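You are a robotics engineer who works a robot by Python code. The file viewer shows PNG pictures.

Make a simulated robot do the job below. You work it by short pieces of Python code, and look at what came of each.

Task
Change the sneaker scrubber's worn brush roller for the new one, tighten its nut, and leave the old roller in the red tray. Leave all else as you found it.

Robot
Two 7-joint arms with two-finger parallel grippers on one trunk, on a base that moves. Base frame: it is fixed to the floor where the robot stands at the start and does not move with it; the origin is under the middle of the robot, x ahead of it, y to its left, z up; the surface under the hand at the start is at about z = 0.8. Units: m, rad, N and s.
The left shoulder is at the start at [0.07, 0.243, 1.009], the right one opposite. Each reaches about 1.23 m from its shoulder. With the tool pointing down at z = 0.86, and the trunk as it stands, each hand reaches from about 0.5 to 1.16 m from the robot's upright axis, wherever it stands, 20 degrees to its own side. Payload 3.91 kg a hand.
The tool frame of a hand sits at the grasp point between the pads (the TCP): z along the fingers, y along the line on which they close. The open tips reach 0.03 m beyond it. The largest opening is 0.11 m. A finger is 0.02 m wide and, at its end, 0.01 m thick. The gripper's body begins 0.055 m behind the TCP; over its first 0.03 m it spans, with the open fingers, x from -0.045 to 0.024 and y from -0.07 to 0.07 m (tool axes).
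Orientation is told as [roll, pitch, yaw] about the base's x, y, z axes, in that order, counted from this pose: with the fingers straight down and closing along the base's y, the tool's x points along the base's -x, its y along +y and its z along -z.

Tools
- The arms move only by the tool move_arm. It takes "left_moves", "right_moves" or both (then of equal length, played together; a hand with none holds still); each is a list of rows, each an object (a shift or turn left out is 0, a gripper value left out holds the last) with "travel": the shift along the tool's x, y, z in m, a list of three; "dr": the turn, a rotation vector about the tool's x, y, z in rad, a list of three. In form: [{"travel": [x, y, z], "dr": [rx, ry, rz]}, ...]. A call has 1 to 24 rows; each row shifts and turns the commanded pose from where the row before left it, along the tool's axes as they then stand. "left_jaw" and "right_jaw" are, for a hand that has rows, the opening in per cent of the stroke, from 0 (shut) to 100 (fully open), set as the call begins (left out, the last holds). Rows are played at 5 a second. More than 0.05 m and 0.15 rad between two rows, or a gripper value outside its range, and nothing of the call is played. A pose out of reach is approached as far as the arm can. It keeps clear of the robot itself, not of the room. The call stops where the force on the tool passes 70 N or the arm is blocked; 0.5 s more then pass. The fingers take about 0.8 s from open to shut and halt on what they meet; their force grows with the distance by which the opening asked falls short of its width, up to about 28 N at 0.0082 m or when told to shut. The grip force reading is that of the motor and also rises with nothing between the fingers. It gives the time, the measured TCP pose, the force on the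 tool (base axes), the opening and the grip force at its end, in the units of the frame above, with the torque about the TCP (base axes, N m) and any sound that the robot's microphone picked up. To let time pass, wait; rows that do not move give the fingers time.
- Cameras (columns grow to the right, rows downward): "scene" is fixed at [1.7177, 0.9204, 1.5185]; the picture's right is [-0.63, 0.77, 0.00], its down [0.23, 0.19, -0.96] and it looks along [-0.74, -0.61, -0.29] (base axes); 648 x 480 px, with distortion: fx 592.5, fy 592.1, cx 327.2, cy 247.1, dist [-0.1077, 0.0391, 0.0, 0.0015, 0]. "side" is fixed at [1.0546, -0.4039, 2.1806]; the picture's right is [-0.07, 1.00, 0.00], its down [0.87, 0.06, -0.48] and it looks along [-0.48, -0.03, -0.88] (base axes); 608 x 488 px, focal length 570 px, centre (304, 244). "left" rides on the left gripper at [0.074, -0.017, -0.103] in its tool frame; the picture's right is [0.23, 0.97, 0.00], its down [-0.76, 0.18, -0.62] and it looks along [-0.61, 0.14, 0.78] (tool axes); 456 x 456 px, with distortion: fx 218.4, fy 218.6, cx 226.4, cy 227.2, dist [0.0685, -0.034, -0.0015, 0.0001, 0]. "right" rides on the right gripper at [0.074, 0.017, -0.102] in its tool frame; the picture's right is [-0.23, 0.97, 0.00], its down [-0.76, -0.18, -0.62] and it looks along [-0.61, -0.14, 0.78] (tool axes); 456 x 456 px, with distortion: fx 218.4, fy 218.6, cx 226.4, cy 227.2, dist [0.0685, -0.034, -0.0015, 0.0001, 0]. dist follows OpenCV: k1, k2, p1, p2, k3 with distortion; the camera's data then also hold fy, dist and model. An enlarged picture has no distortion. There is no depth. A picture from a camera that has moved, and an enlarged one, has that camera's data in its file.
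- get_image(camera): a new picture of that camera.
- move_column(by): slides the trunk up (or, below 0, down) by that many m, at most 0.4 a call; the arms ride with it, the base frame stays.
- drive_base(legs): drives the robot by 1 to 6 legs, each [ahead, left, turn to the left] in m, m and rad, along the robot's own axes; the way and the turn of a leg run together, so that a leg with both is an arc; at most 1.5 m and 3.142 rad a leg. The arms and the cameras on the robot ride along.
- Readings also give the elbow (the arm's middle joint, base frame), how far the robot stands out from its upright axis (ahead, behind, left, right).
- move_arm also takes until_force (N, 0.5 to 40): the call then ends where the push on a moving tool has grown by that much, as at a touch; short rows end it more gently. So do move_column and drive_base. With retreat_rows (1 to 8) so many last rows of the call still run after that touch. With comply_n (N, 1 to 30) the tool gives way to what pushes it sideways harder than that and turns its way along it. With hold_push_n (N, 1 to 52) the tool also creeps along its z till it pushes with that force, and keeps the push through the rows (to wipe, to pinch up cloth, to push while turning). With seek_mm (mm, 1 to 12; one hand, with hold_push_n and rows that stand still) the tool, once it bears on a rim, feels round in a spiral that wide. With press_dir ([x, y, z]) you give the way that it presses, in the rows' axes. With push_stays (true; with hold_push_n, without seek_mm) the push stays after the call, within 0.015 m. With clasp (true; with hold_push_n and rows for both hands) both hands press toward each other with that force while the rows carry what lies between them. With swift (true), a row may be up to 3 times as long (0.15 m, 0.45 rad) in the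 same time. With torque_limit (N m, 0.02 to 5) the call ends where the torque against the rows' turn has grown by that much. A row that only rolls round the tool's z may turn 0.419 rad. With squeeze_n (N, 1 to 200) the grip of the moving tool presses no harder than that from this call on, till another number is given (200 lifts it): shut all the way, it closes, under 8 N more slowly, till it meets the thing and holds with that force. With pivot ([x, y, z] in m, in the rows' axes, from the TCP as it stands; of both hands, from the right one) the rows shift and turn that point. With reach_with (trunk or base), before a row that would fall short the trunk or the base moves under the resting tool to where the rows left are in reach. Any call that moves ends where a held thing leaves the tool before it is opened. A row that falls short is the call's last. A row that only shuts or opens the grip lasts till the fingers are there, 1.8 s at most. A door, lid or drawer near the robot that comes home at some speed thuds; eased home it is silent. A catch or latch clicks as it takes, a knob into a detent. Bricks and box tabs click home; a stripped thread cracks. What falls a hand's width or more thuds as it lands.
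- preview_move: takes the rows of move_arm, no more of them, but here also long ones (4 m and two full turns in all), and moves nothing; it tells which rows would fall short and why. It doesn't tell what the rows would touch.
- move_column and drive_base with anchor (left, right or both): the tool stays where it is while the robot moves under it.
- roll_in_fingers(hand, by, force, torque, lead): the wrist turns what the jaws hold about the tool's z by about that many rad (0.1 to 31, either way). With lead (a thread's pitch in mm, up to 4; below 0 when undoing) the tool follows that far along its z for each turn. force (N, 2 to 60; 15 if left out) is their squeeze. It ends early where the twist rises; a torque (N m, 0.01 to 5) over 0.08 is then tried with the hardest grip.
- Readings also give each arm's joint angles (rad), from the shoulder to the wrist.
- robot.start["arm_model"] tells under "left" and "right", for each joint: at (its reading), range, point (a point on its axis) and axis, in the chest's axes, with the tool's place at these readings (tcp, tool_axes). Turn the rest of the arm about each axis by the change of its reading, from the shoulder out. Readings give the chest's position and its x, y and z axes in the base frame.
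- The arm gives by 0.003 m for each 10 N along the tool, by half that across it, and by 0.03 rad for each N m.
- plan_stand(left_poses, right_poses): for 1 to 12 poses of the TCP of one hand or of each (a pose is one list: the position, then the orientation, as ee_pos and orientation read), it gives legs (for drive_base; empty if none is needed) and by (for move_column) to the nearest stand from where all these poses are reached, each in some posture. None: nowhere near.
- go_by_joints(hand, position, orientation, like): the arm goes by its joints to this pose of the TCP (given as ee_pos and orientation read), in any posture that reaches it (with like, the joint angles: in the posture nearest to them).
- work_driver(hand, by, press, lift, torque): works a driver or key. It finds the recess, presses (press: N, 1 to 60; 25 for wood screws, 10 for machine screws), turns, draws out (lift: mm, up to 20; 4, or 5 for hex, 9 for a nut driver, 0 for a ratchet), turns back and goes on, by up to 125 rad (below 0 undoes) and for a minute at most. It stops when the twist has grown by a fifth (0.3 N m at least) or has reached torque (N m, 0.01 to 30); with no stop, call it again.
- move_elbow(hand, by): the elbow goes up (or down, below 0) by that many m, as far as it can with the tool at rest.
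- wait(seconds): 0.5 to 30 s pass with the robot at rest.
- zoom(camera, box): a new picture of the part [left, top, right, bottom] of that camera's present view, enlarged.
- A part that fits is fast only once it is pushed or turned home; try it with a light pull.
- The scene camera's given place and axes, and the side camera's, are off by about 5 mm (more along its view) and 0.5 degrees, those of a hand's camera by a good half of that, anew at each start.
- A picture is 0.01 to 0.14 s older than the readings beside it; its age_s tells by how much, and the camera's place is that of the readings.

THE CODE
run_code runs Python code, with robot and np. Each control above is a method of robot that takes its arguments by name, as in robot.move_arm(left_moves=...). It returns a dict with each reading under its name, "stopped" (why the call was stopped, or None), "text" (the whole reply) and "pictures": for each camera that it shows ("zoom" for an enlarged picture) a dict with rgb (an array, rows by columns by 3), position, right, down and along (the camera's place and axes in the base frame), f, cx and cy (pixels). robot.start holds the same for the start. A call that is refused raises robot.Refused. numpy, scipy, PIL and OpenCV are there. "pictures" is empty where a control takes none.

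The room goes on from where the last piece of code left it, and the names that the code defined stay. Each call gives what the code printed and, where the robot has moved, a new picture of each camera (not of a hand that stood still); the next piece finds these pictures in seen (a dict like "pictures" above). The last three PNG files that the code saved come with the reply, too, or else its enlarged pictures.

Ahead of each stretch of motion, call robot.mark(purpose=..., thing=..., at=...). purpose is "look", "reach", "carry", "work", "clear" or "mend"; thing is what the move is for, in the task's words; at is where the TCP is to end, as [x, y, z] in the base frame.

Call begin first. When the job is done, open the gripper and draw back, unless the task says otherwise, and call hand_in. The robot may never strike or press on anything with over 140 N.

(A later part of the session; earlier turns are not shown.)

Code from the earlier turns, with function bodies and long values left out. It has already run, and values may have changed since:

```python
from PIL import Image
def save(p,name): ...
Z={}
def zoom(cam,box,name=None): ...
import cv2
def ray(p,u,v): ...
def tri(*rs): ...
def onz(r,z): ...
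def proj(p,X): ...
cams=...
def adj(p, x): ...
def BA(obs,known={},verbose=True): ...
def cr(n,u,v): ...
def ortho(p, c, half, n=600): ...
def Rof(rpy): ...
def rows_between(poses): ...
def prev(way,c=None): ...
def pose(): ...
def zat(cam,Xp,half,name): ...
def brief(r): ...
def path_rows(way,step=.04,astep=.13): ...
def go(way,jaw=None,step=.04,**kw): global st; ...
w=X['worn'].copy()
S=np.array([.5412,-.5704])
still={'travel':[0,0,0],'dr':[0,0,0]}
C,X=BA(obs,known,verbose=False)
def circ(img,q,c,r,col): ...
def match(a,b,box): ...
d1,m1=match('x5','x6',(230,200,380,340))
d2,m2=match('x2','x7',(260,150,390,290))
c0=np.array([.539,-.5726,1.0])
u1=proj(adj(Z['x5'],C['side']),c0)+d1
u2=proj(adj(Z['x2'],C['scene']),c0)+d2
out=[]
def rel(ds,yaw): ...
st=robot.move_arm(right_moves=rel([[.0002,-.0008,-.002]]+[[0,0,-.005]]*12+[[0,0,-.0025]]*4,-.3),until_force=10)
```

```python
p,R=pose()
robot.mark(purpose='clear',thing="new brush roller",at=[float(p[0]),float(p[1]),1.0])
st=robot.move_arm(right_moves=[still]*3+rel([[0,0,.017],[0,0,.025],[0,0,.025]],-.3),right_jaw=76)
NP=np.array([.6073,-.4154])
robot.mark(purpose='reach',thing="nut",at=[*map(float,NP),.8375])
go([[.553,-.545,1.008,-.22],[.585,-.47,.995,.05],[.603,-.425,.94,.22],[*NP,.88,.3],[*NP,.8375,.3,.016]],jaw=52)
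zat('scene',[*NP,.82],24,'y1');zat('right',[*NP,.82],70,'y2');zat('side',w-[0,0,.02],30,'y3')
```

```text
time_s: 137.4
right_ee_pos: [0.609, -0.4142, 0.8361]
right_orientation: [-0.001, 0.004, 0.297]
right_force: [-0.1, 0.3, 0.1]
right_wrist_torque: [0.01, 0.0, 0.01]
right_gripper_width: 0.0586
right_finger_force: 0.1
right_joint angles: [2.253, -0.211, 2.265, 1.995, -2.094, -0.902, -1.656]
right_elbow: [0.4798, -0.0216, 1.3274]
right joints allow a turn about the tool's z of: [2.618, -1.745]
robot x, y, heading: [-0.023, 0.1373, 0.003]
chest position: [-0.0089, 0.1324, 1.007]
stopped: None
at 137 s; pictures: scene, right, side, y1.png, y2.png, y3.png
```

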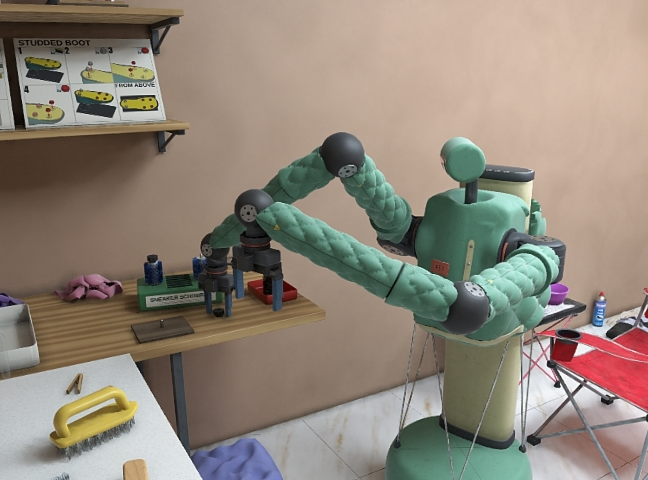

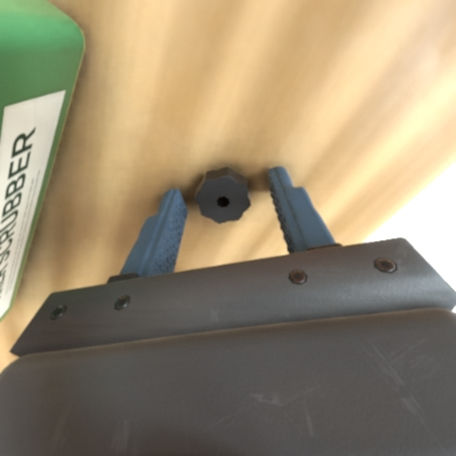

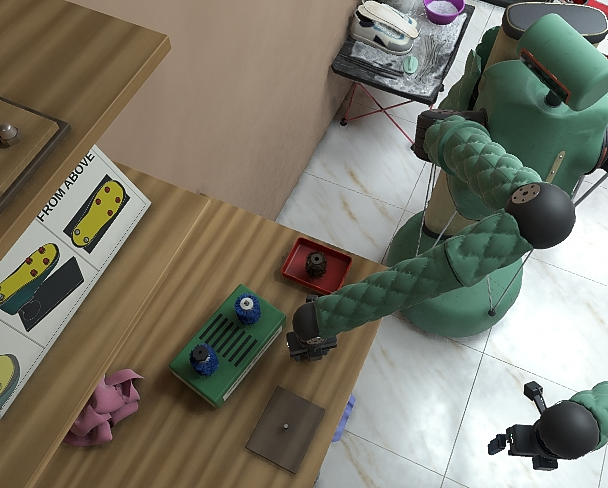

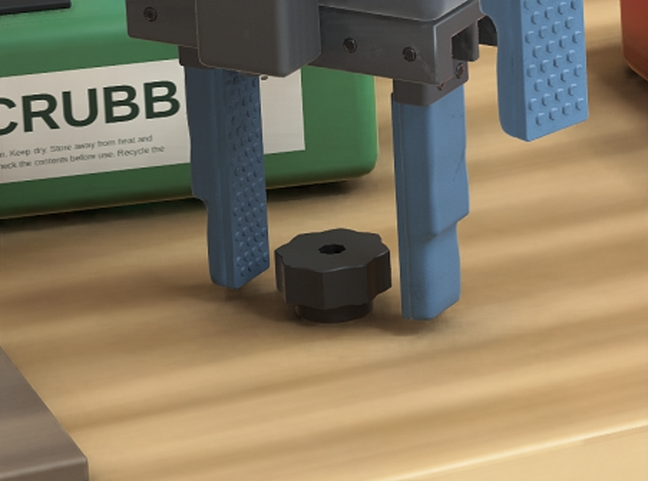

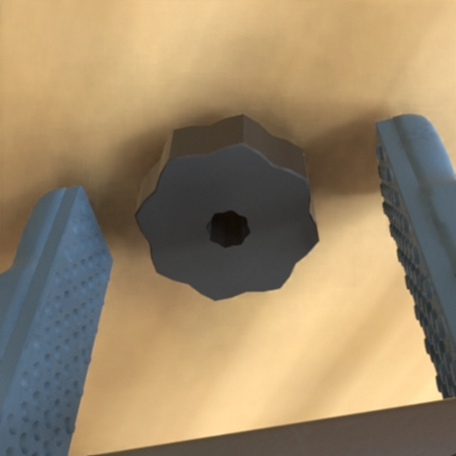

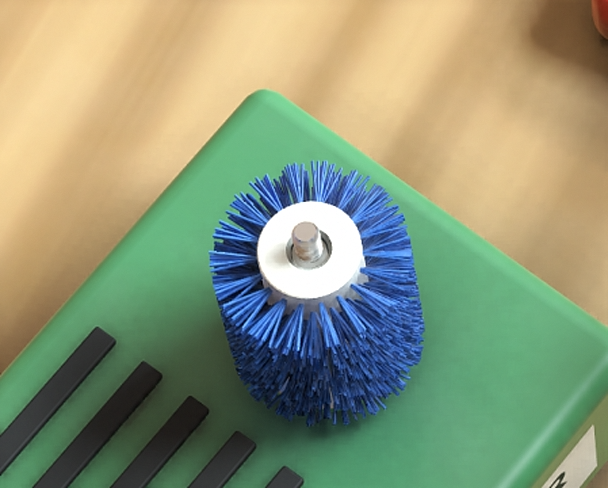

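```python
st=robot.move_arm(right_moves=rel([[0,-.0008,0]],.3)+[still]*5,right_jaw=0,squeeze_n=15);brief(st)
p,R=pose()
if .03<st['right_gripper_width']<.038:
    robot.mark(purpose='carry',thing="nut onto the stud",at=[*map(float,S),.991])
    go([[p[0],p[1],.865,.3,.015],[.603,-.425,.94,.3],[.585,-.47,1.0,.3],[.553,-.545,1.015,.3],[*S,1.008,.3,.015],[*S,1.001,.3]])
zat('scene',[*S,.965],20,'y1');zat('right',[*S,.98],70,'y2');zat('side',[*S,.97],22,'y3')
```

```text
time_s: 140.0
right_ee_pos: [0.6086, -0.4154, 0.8366]
right_orientation: [-0.001, 0.002, 0.3]
right_force: [0.2, -0.3, 0.2]
right_mean force: [0.09, 0.22, 0.09]
right_wrist_torque: [-0.03, 0.0, 0.0]
right_gripper_width: 0.0343
right_finger_force: 13.7
right_joint angles: [2.253, -0.208, 2.265, 1.995, -2.093, -0.902, -1.66]
right_elbow: [0.4781, -0.0234, 1.3269]
right joints allow a turn about the tool's z of: [2.618, -1.745]
robot x, y, heading: [-0.023, 0.1373, 0.003]
chest position: [-0.0089, 0.1324, 1.007]
stopped: None
time_s: 142.9
right_ee_pos: [0.5413, -0.568, 1.0002]
right_orientation: [-0.001, 0.002, 0.3]
right_force: [0.0, -0.6, -0.6]
right_wrist_torque: [0.0, 0.04, 0.01]
right_gripper_width: 0.0343
right_finger_force: 13.6
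right_joint angles: [2.403, -0.044, 2.011, 1.843, -2.363, -1.103, -1.705]
right_elbow: [0.4266, -0.118, 1.3972]
right joints allow a turn about the tool's z of: [5.061, -1.571]
robot x, y, heading: [-0.023, 0.1373, 0.003]
chest position: [-0.0106, 0.131, 1.0073]
stopped: None
at 143 s; pictures: scene, right, side, y1.png, y2.png, y3.png
```

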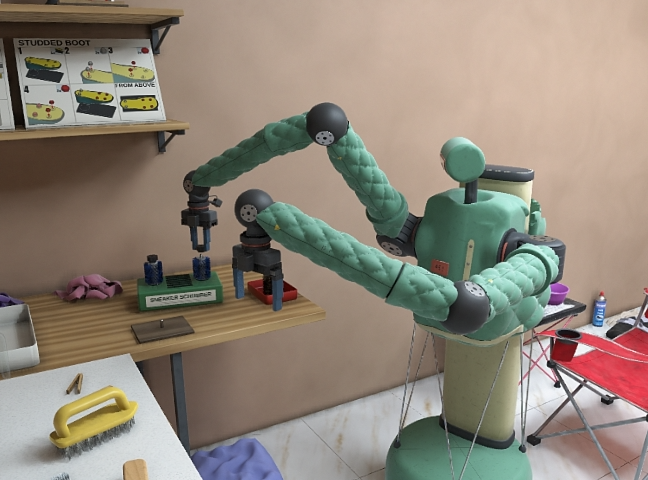

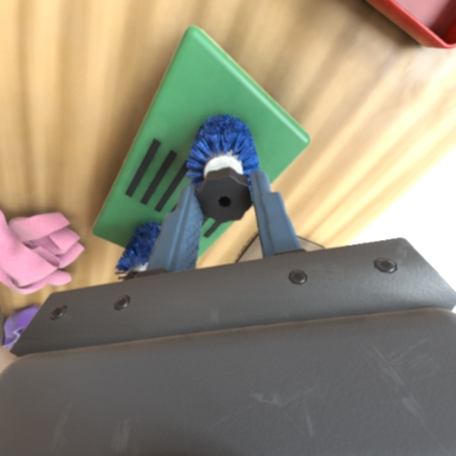

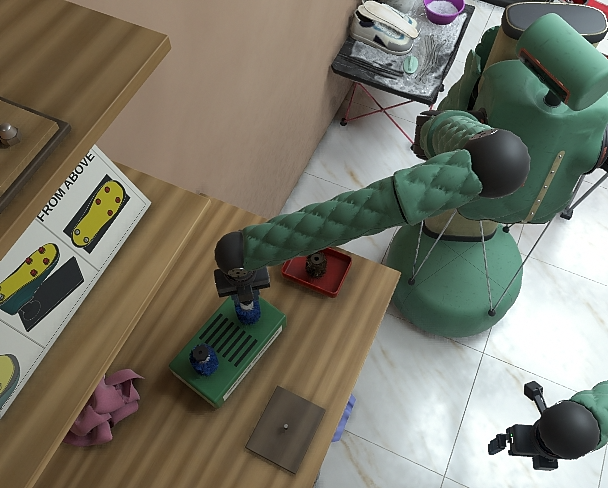

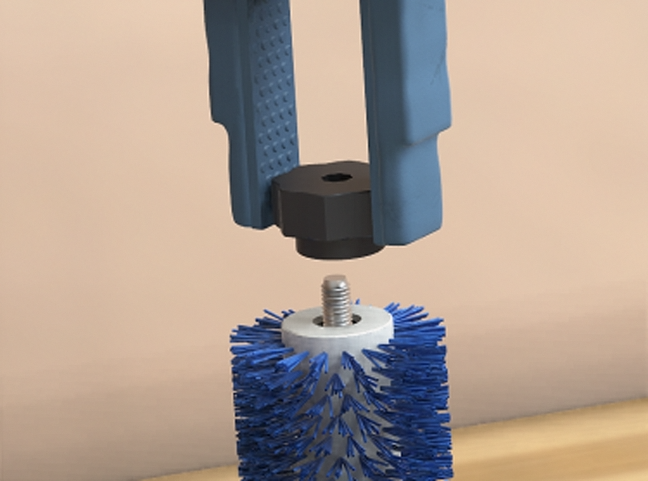

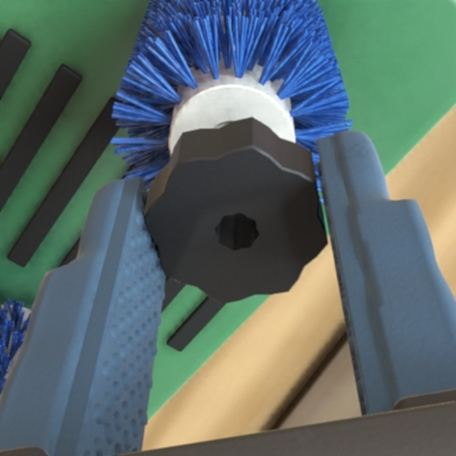

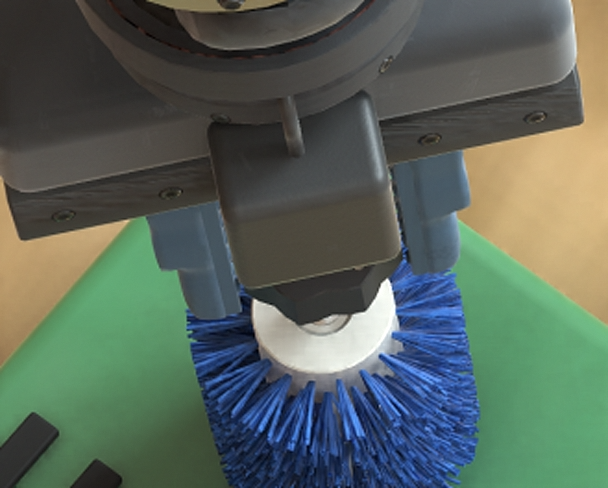

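```python
a=tri(cr('y1',261,229),cr('y3',239,315));b=tri(cr('y1',373,246),cr('y3',411,274));print(a,b)
Rn=Rof([0,0,.3]);mid=(a[0]+b[0])/2+Rn@[.01,0,0];print('tip mid',mid)
o,d=cr('y1',336,178);t=((mid-o)@Rn[:,1])/(d@Rn[:,1]);nc=o+t*d;print('nut top',nc, tri(cr('y1',336,178),cr('y2',236.5,231.5)))
print('stud px',proj(adj(Z['y1'],C['scene']),X['stud']))
out=[]
for nm in('y3','y1'):
    img=np.ascontiguousarray(Z[nm]['rgb']).astype('uint8').copy();q=adj(Z[nm],C[cams[nm]])
    img=(255*(img/255.)**.6).astype('uint8')
    circ(img,q,nc,.0177,(255,0,0));circ(img,q,nc-[0,0,.013],.0177,(255,255,0));circ(img,q,nc-[0,0,.02],.012,(0,255,0))
    out.append(img[:480])
Image.fromarray(np.hstack(out)).save('o.png')
```

```text
(array([ 0.5554, -0.5833,  0.9696]), [0.0002, 0.0002]) (array([ 0.5439, -0.5494,  0.9689]), [0.0002, 0.0002])
tip mid [ 0.5401 -0.5693  0.9692]
nut top [ 0.5395 -0.5695  0.9833] (array([ 0.5398, -0.5681,  0.9834]), [0.0007, 0.0007])
stud px [334.3717 277.8483]
at 143 s; pictures: o.png
```

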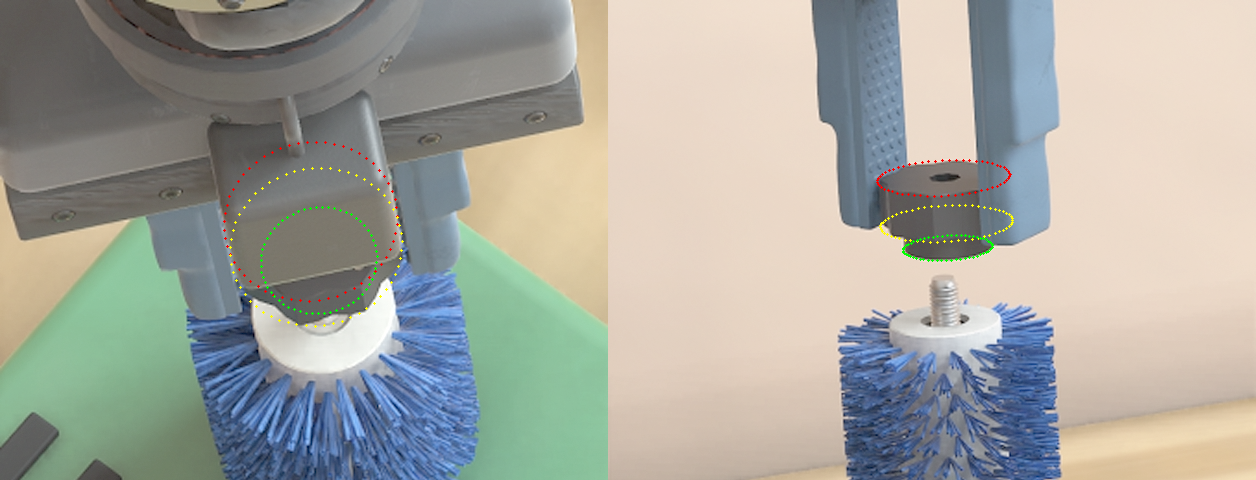

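```python
st=robot.move_arm(right_moves=rel([[.0015,-.0009,-.003],[0,0,-.002]]+[[0,0,-.0015]]*7,.3),until_force=4);brief(st)
zat('scene',[*S,.965],20,'y4');zat('side',[*S,.97],22,'y5')
d1,m1=match('y3','y5',(215,200,460,285));d2,m2=match('y1','y4',(230,120,440,240))
u1=proj(adj(Z['y3'],C['side']),nc)+d1;u2=proj(adj(Z['y1'],C['scene']),nc)+d2
print(tri(cr('y5',*u1),cr('y4',*u2)),S,m1,m2)
```

```text
time_s: 144.8
right_ee_pos: [0.5439, -0.5702, 0.9902]
right_orientation: [0.0, 0.004, 0.3]
right_force: [-1.0, 0.2, -1.1]
right_wrist_torque: [0.01, 0.0, -0.02]
right_gripper_width: 0.0343
right_finger_force: 14.0
right_joint angles: [2.389, -0.037, 2.018, 1.841, -2.351, -1.093, -1.71]
right_elbow: [0.4292, -0.1214, 1.3937]
right joints allow a turn about the tool's z of: [5.061, -1.571]
robot x, y, heading: [-0.023, 0.1373, 0.003]
chest position: [-0.0107, 0.131, 1.0072]
stopped in row 7 (right hand): the force on the tool changed by as much as was asked; the commanded pose now lies on the row's line, as far along as the tool got
stopped: stopped in row 7 (right hand): the force on the tool changed by as much as was asked; the commanded pose now lies on the row's line, as far along as the tool got
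(array([ 0.5417, -0.5716,  0.9726]), [0.0002, 0.0002]) [ 0.5412 -0.5704] 0.6863746047019958 0.9947563409805298
at 145 s; pictures: scene, right, side, y4.png, y5.png
```

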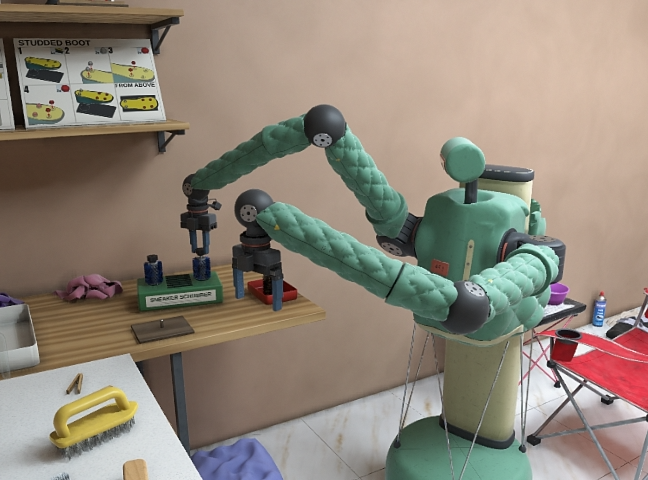

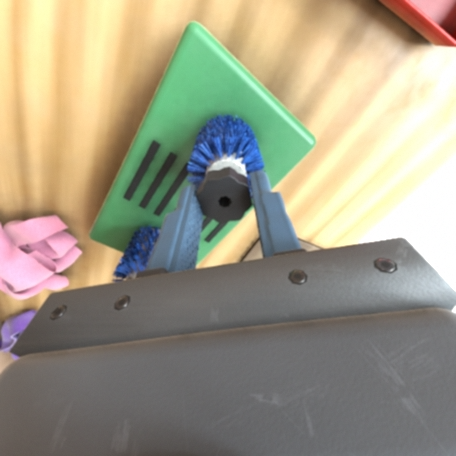

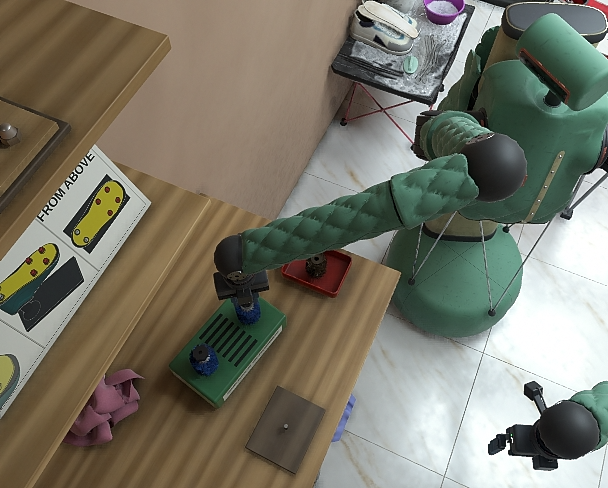

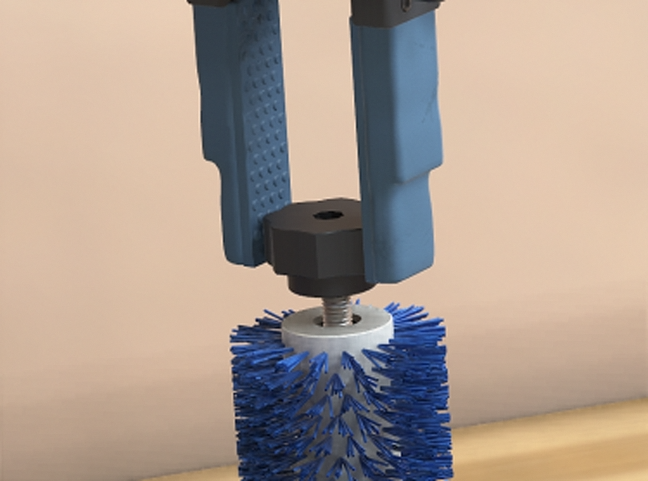

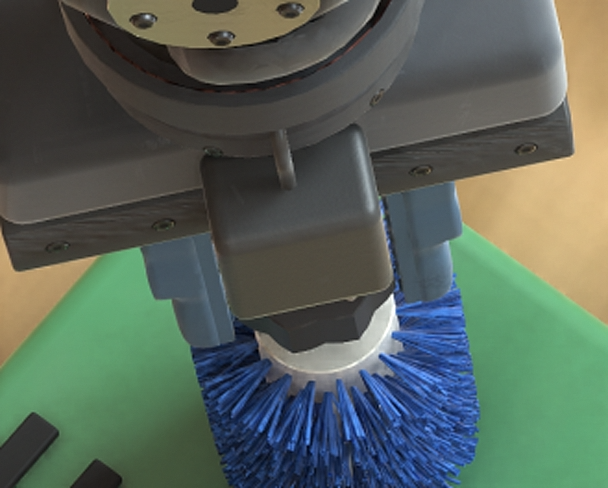

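```python
robot.mark(purpose='work',thing="nut of the new brush roller",at=[*map(float,S),.981])
st=robot.move_arm(right_moves=rel([[-.0005,.0007,0]],.3)+[still]*4,hold_push_n=4);brief(st)
zat('scene',[*S,.965],20,'y4');zat('side',[*S,.97],22,'y5')
d1,m1=match('y3','y5',(215,200,460,285));d2,m2=match('y1','y4',(230,120,440,240))
u1=proj(adj(Z['y3'],C['side']),nc)+d1;u2=proj(adj(Z['y1'],C['scene']),nc)+d2
print(tri(cr('y5',*u1),cr('y4',*u2)),S,m1,m2)
```

```text
time_s: 146.1
right_ee_pos: [0.5419, -0.5692, 0.9857]
right_orientation: [-0.003, 0.002, 0.3]
right_force: [1.2, -3.5, 5.4]
right_mean force: [0.75, -1.33, 0.89]
right_wrist_torque: [-0.03, -0.01, -0.01]
right_gripper_width: 0.0343
right_finger_force: 14.2
right_joint angles: [2.388, -0.037, 2.019, 1.848, -2.344, -1.082, -1.716]
right_elbow: [0.433, -0.1194, 1.3889]
right joints allow a turn about the tool's z of: [5.061, -1.571]
robot x, y, heading: [-0.023, 0.1373, 0.003]
chest position: [-0.0107, 0.1309, 1.0073]
stopped: None
(array([ 0.5411, -0.5709,  0.9684]), [0.0001, 0.0001]) [ 0.5412 -0.5704] 0.7559624314308167 0.9926698207855225
at 146 s; pictures: scene, right, side, y4.png, y5.png
```

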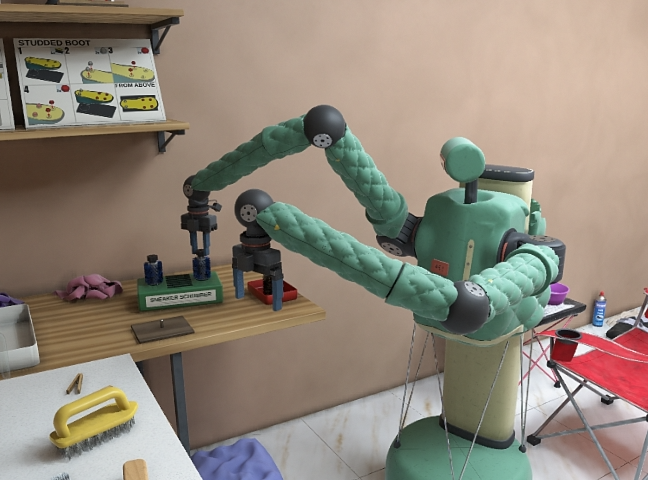

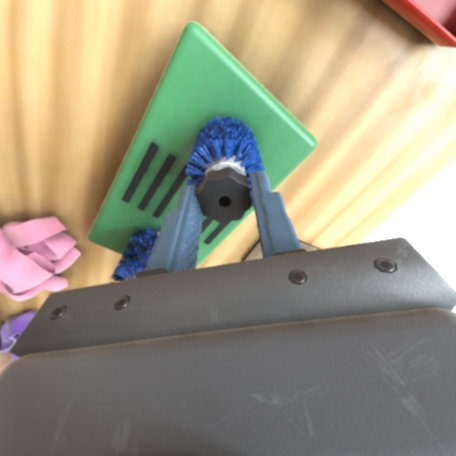

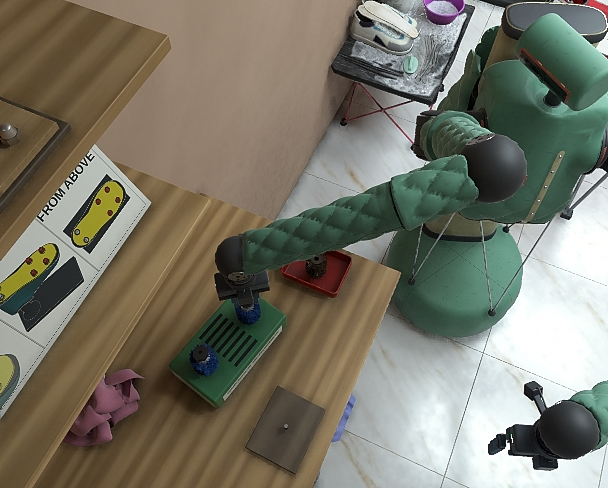

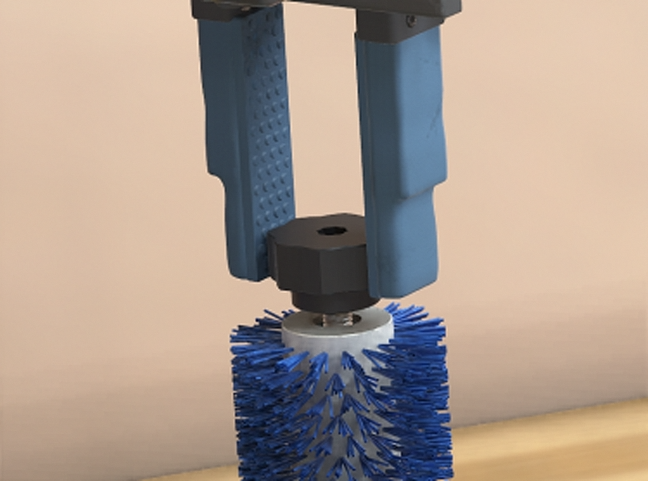

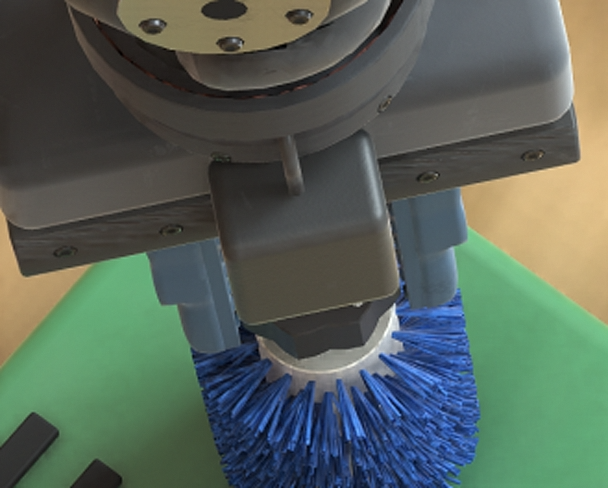

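```python
st=robot.roll_in_fingers(hand='right',by=18.85,force=15,lead=1.25);brief(st)
zat('scene',[*S,.965],20,'y4');zat('right',[*S,.965],70,'y5')
```

```text
time_s: 189.3
right_ee_pos: [0.5411, -0.5698, 0.9808]
right_orientation: [0.006, -0.004, -2.844]
right_force: [0.5, 0.0, 0.0]
right_mean force: [0.32, -0.52, -1.24]
right_wrist_torque: [0.01, -0.01, 0.01]
right_gripper_width: 0.0521
right_finger_force: 0.0
right_joint angles: [1.461, -0.045, 1.14, 1.859, -1.569, -2.002, 1.061]
right_elbow: [0.59, -0.1167, 0.9663]
robot x, y, heading: [-0.023, 0.1373, 0.003]
chest position: [-0.0093, 0.1308, 1.01]
fingers rolled: 18.85
strokes: 7
stopped: None
at 189 s; pictures: scene, right, side, y4.png, y5.png
```

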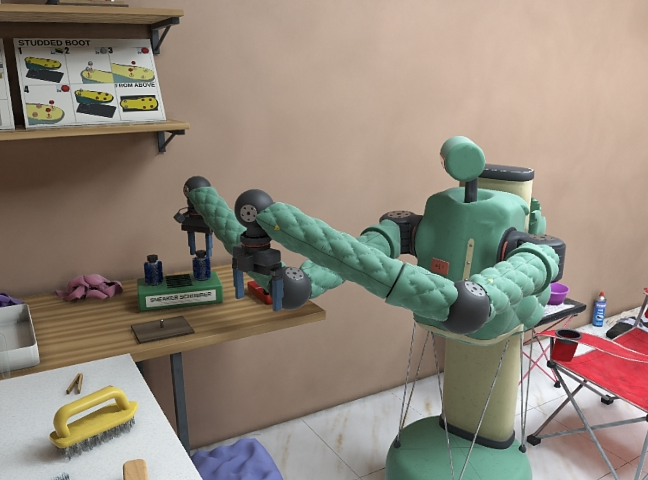

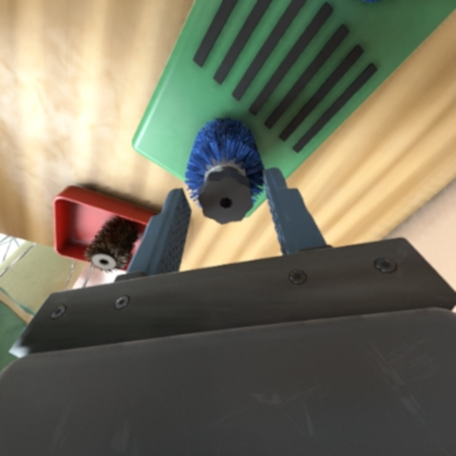

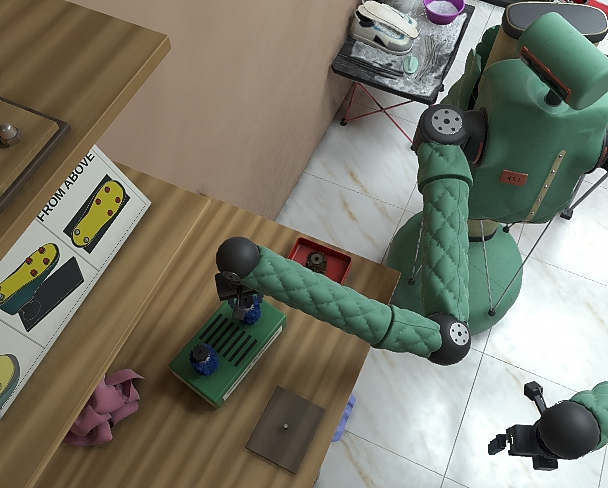

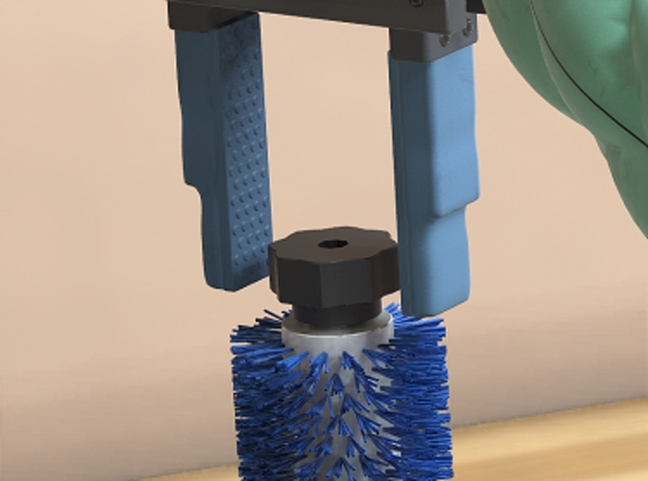

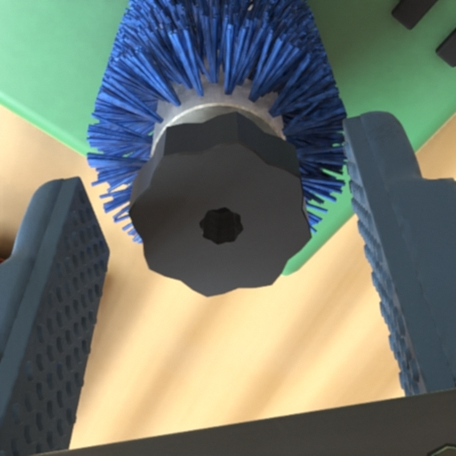

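```python
print('seated px',proj(adj(Z['y4'],C['scene']),X['worn']))
st=robot.roll_in_fingers(hand='right',by=12,force=20,torque=0.7,lead=1.25);brief(st)
zat('scene',[*S,.965],20,'y4');zat('right',[*S,.965],70,'y5');zoom('side',[160,280,340,480],'b2')
```

```text
seated px [332.4524 248.3005]
time_s: 221.2
right_ee_pos: [0.5413, -0.5693, 0.9782]
right_orientation: [-0.001, -0.016, -2.055]
right_force: [-0.2, -0.1, 0.1]
right_mean force: [-0.61, -0.16, -0.28]
right_wrist_torque: [-0.03, -0.02, -0.01]
right_gripper_width: 0.0529
right_finger_force: 0.0
right_joint angles: [1.426, -0.033, 1.11, 1.857, -1.548, -2.032, 0.274]
right_elbow: [0.586, -0.1186, 0.9488]
robot x, y, heading: [-0.023, 0.1373, 0.003]
chest position: [-0.0093, 0.1307, 1.0099]
fingers rolled: 8.308
strokes: 6
stopped: it turns too hard, or the strokes slip, at about 0.58 N m
stopped: it turns too hard, or the strokes slip, at about 0.58 N m
at 221 s; pictures: scene, right, side, y4.png, y5.png, b2.png
```

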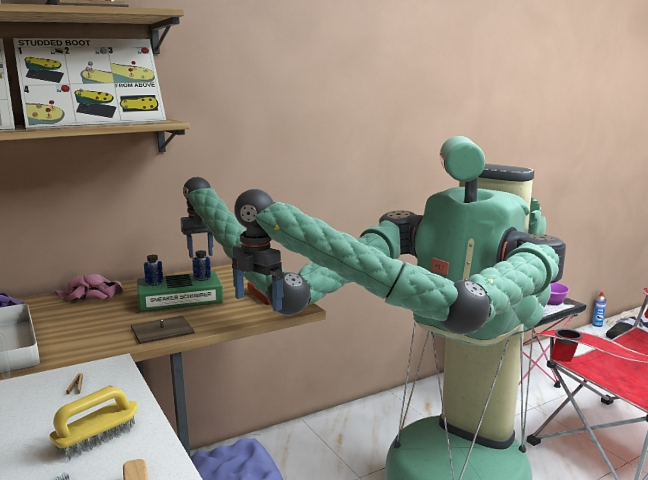

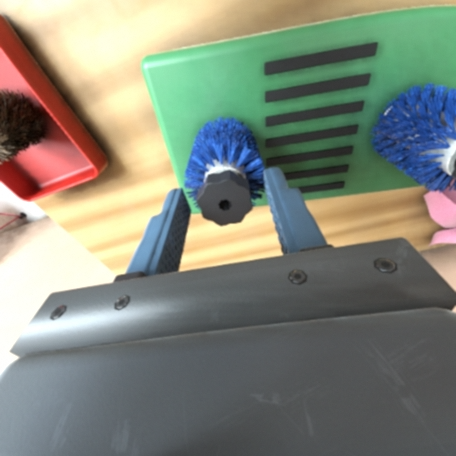

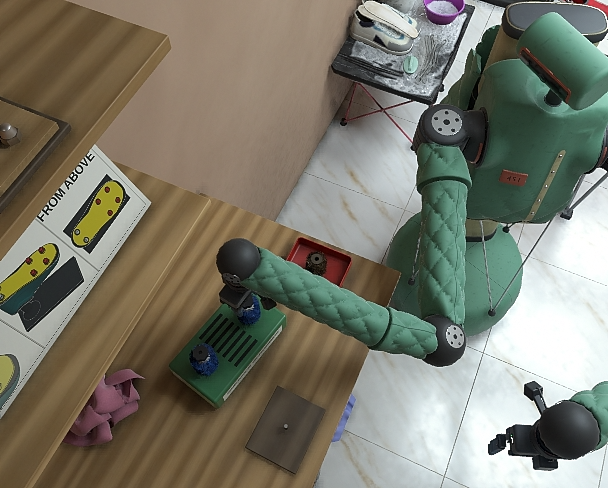

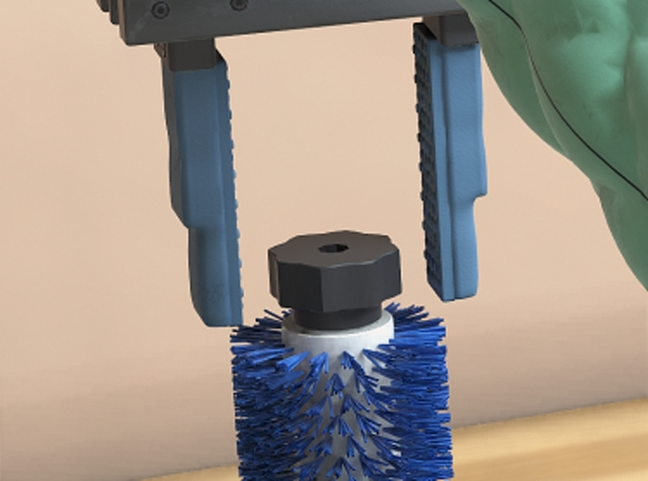

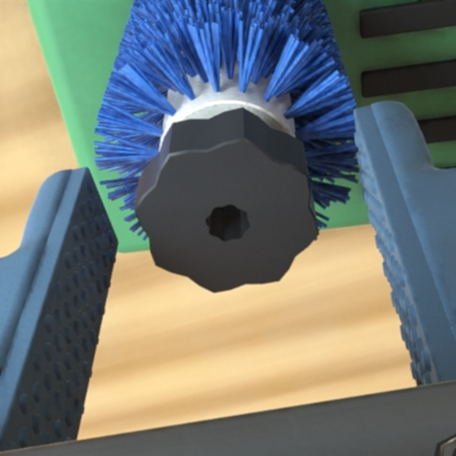

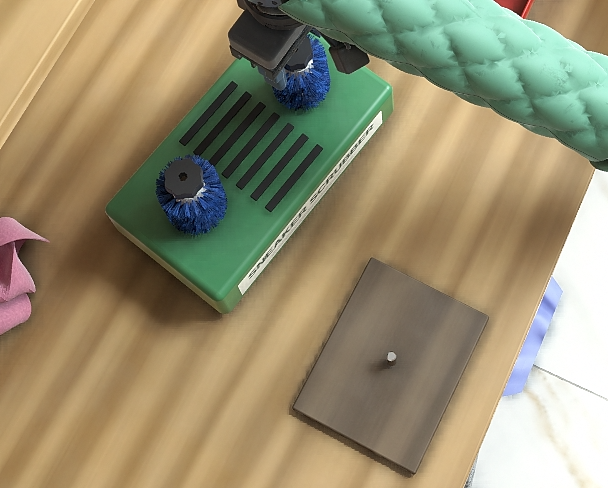

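```python
p,R=pose();yw=-2.055
way=[[p[0],p[1],1.02,yw,.02],[.555,-.535,1.06,yw],[.60,-.44,1.08,yw]]
pv=robot.preview_move(right_moves=path_rows(way))['text'];print(pv)
if pv.startswith('every'):
    robot.mark(purpose='clear',thing="nut of the new brush roller",at=[.60,-.44,1.08])
    go(way,jaw=100)
zoom('scene',[133,235,228,315],'z1');zoom('side',[160,225,360,425],'z2');zat('scene',[*S,.93],20,'z3')
```

```text
every row is in reach
time_s: 223.3
right_ee_pos: [0.6006, -0.4388, 1.0802]
right_orientation: [0.0, -0.002, -2.055]
right_force: [-0.3, -0.1, 0.8]
right_wrist_torque: [0.03, -0.02, -0.02]
right_gripper_width: 0.1098
right_finger_force: 0.1
right_joint angles: [1.819, -0.351, 1.325, 1.855, -1.885, -1.812, 0.487]
right_elbow: [0.5538, 0.0454, 1.1467]
right joints allow a turn about the tool's z of: [2.443, -1.396]
robot x, y, heading: [-0.023, 0.1373, 0.003]
chest position: [-0.009, 0.1328, 1.0104]
stopped: None
at 223 s; pictures: scene, right, side, z1.png, z2.png, z3.png
```

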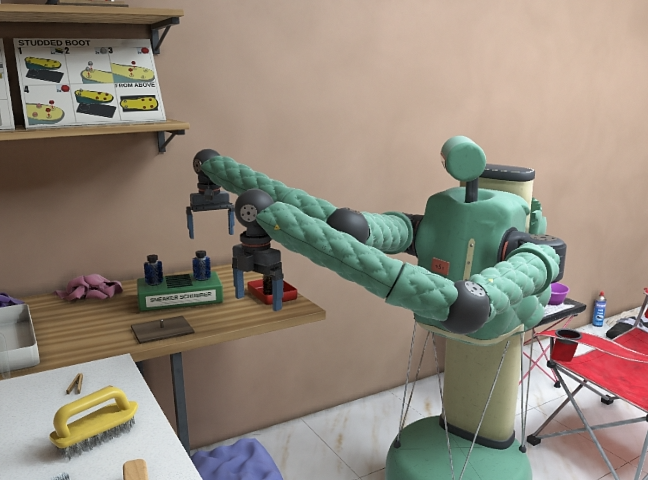

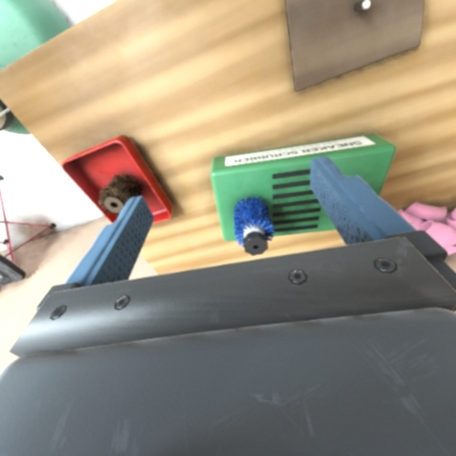

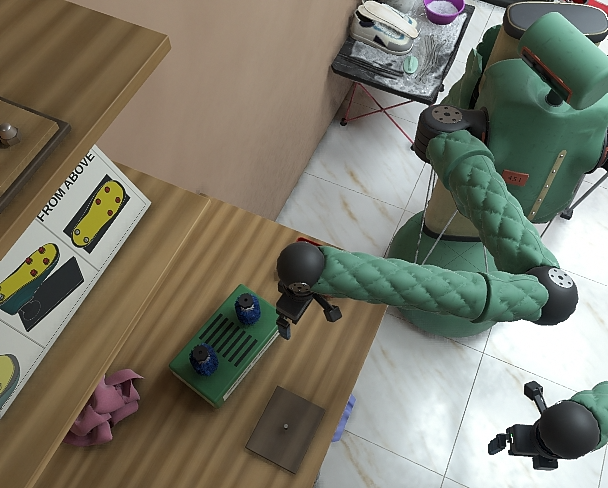

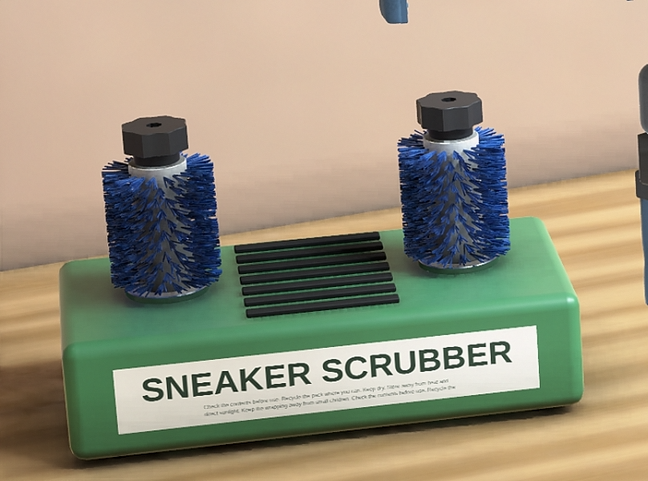

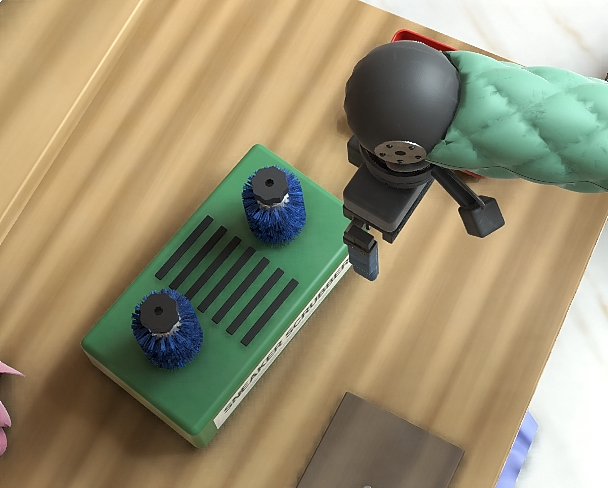

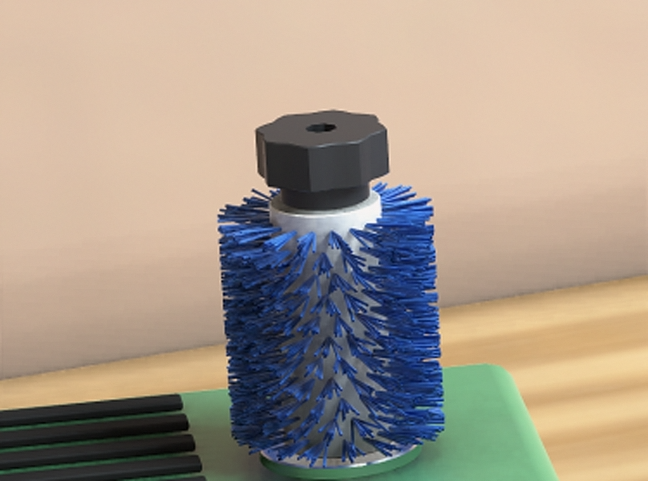

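Request:
hand_in()

```text
Handed in.
```

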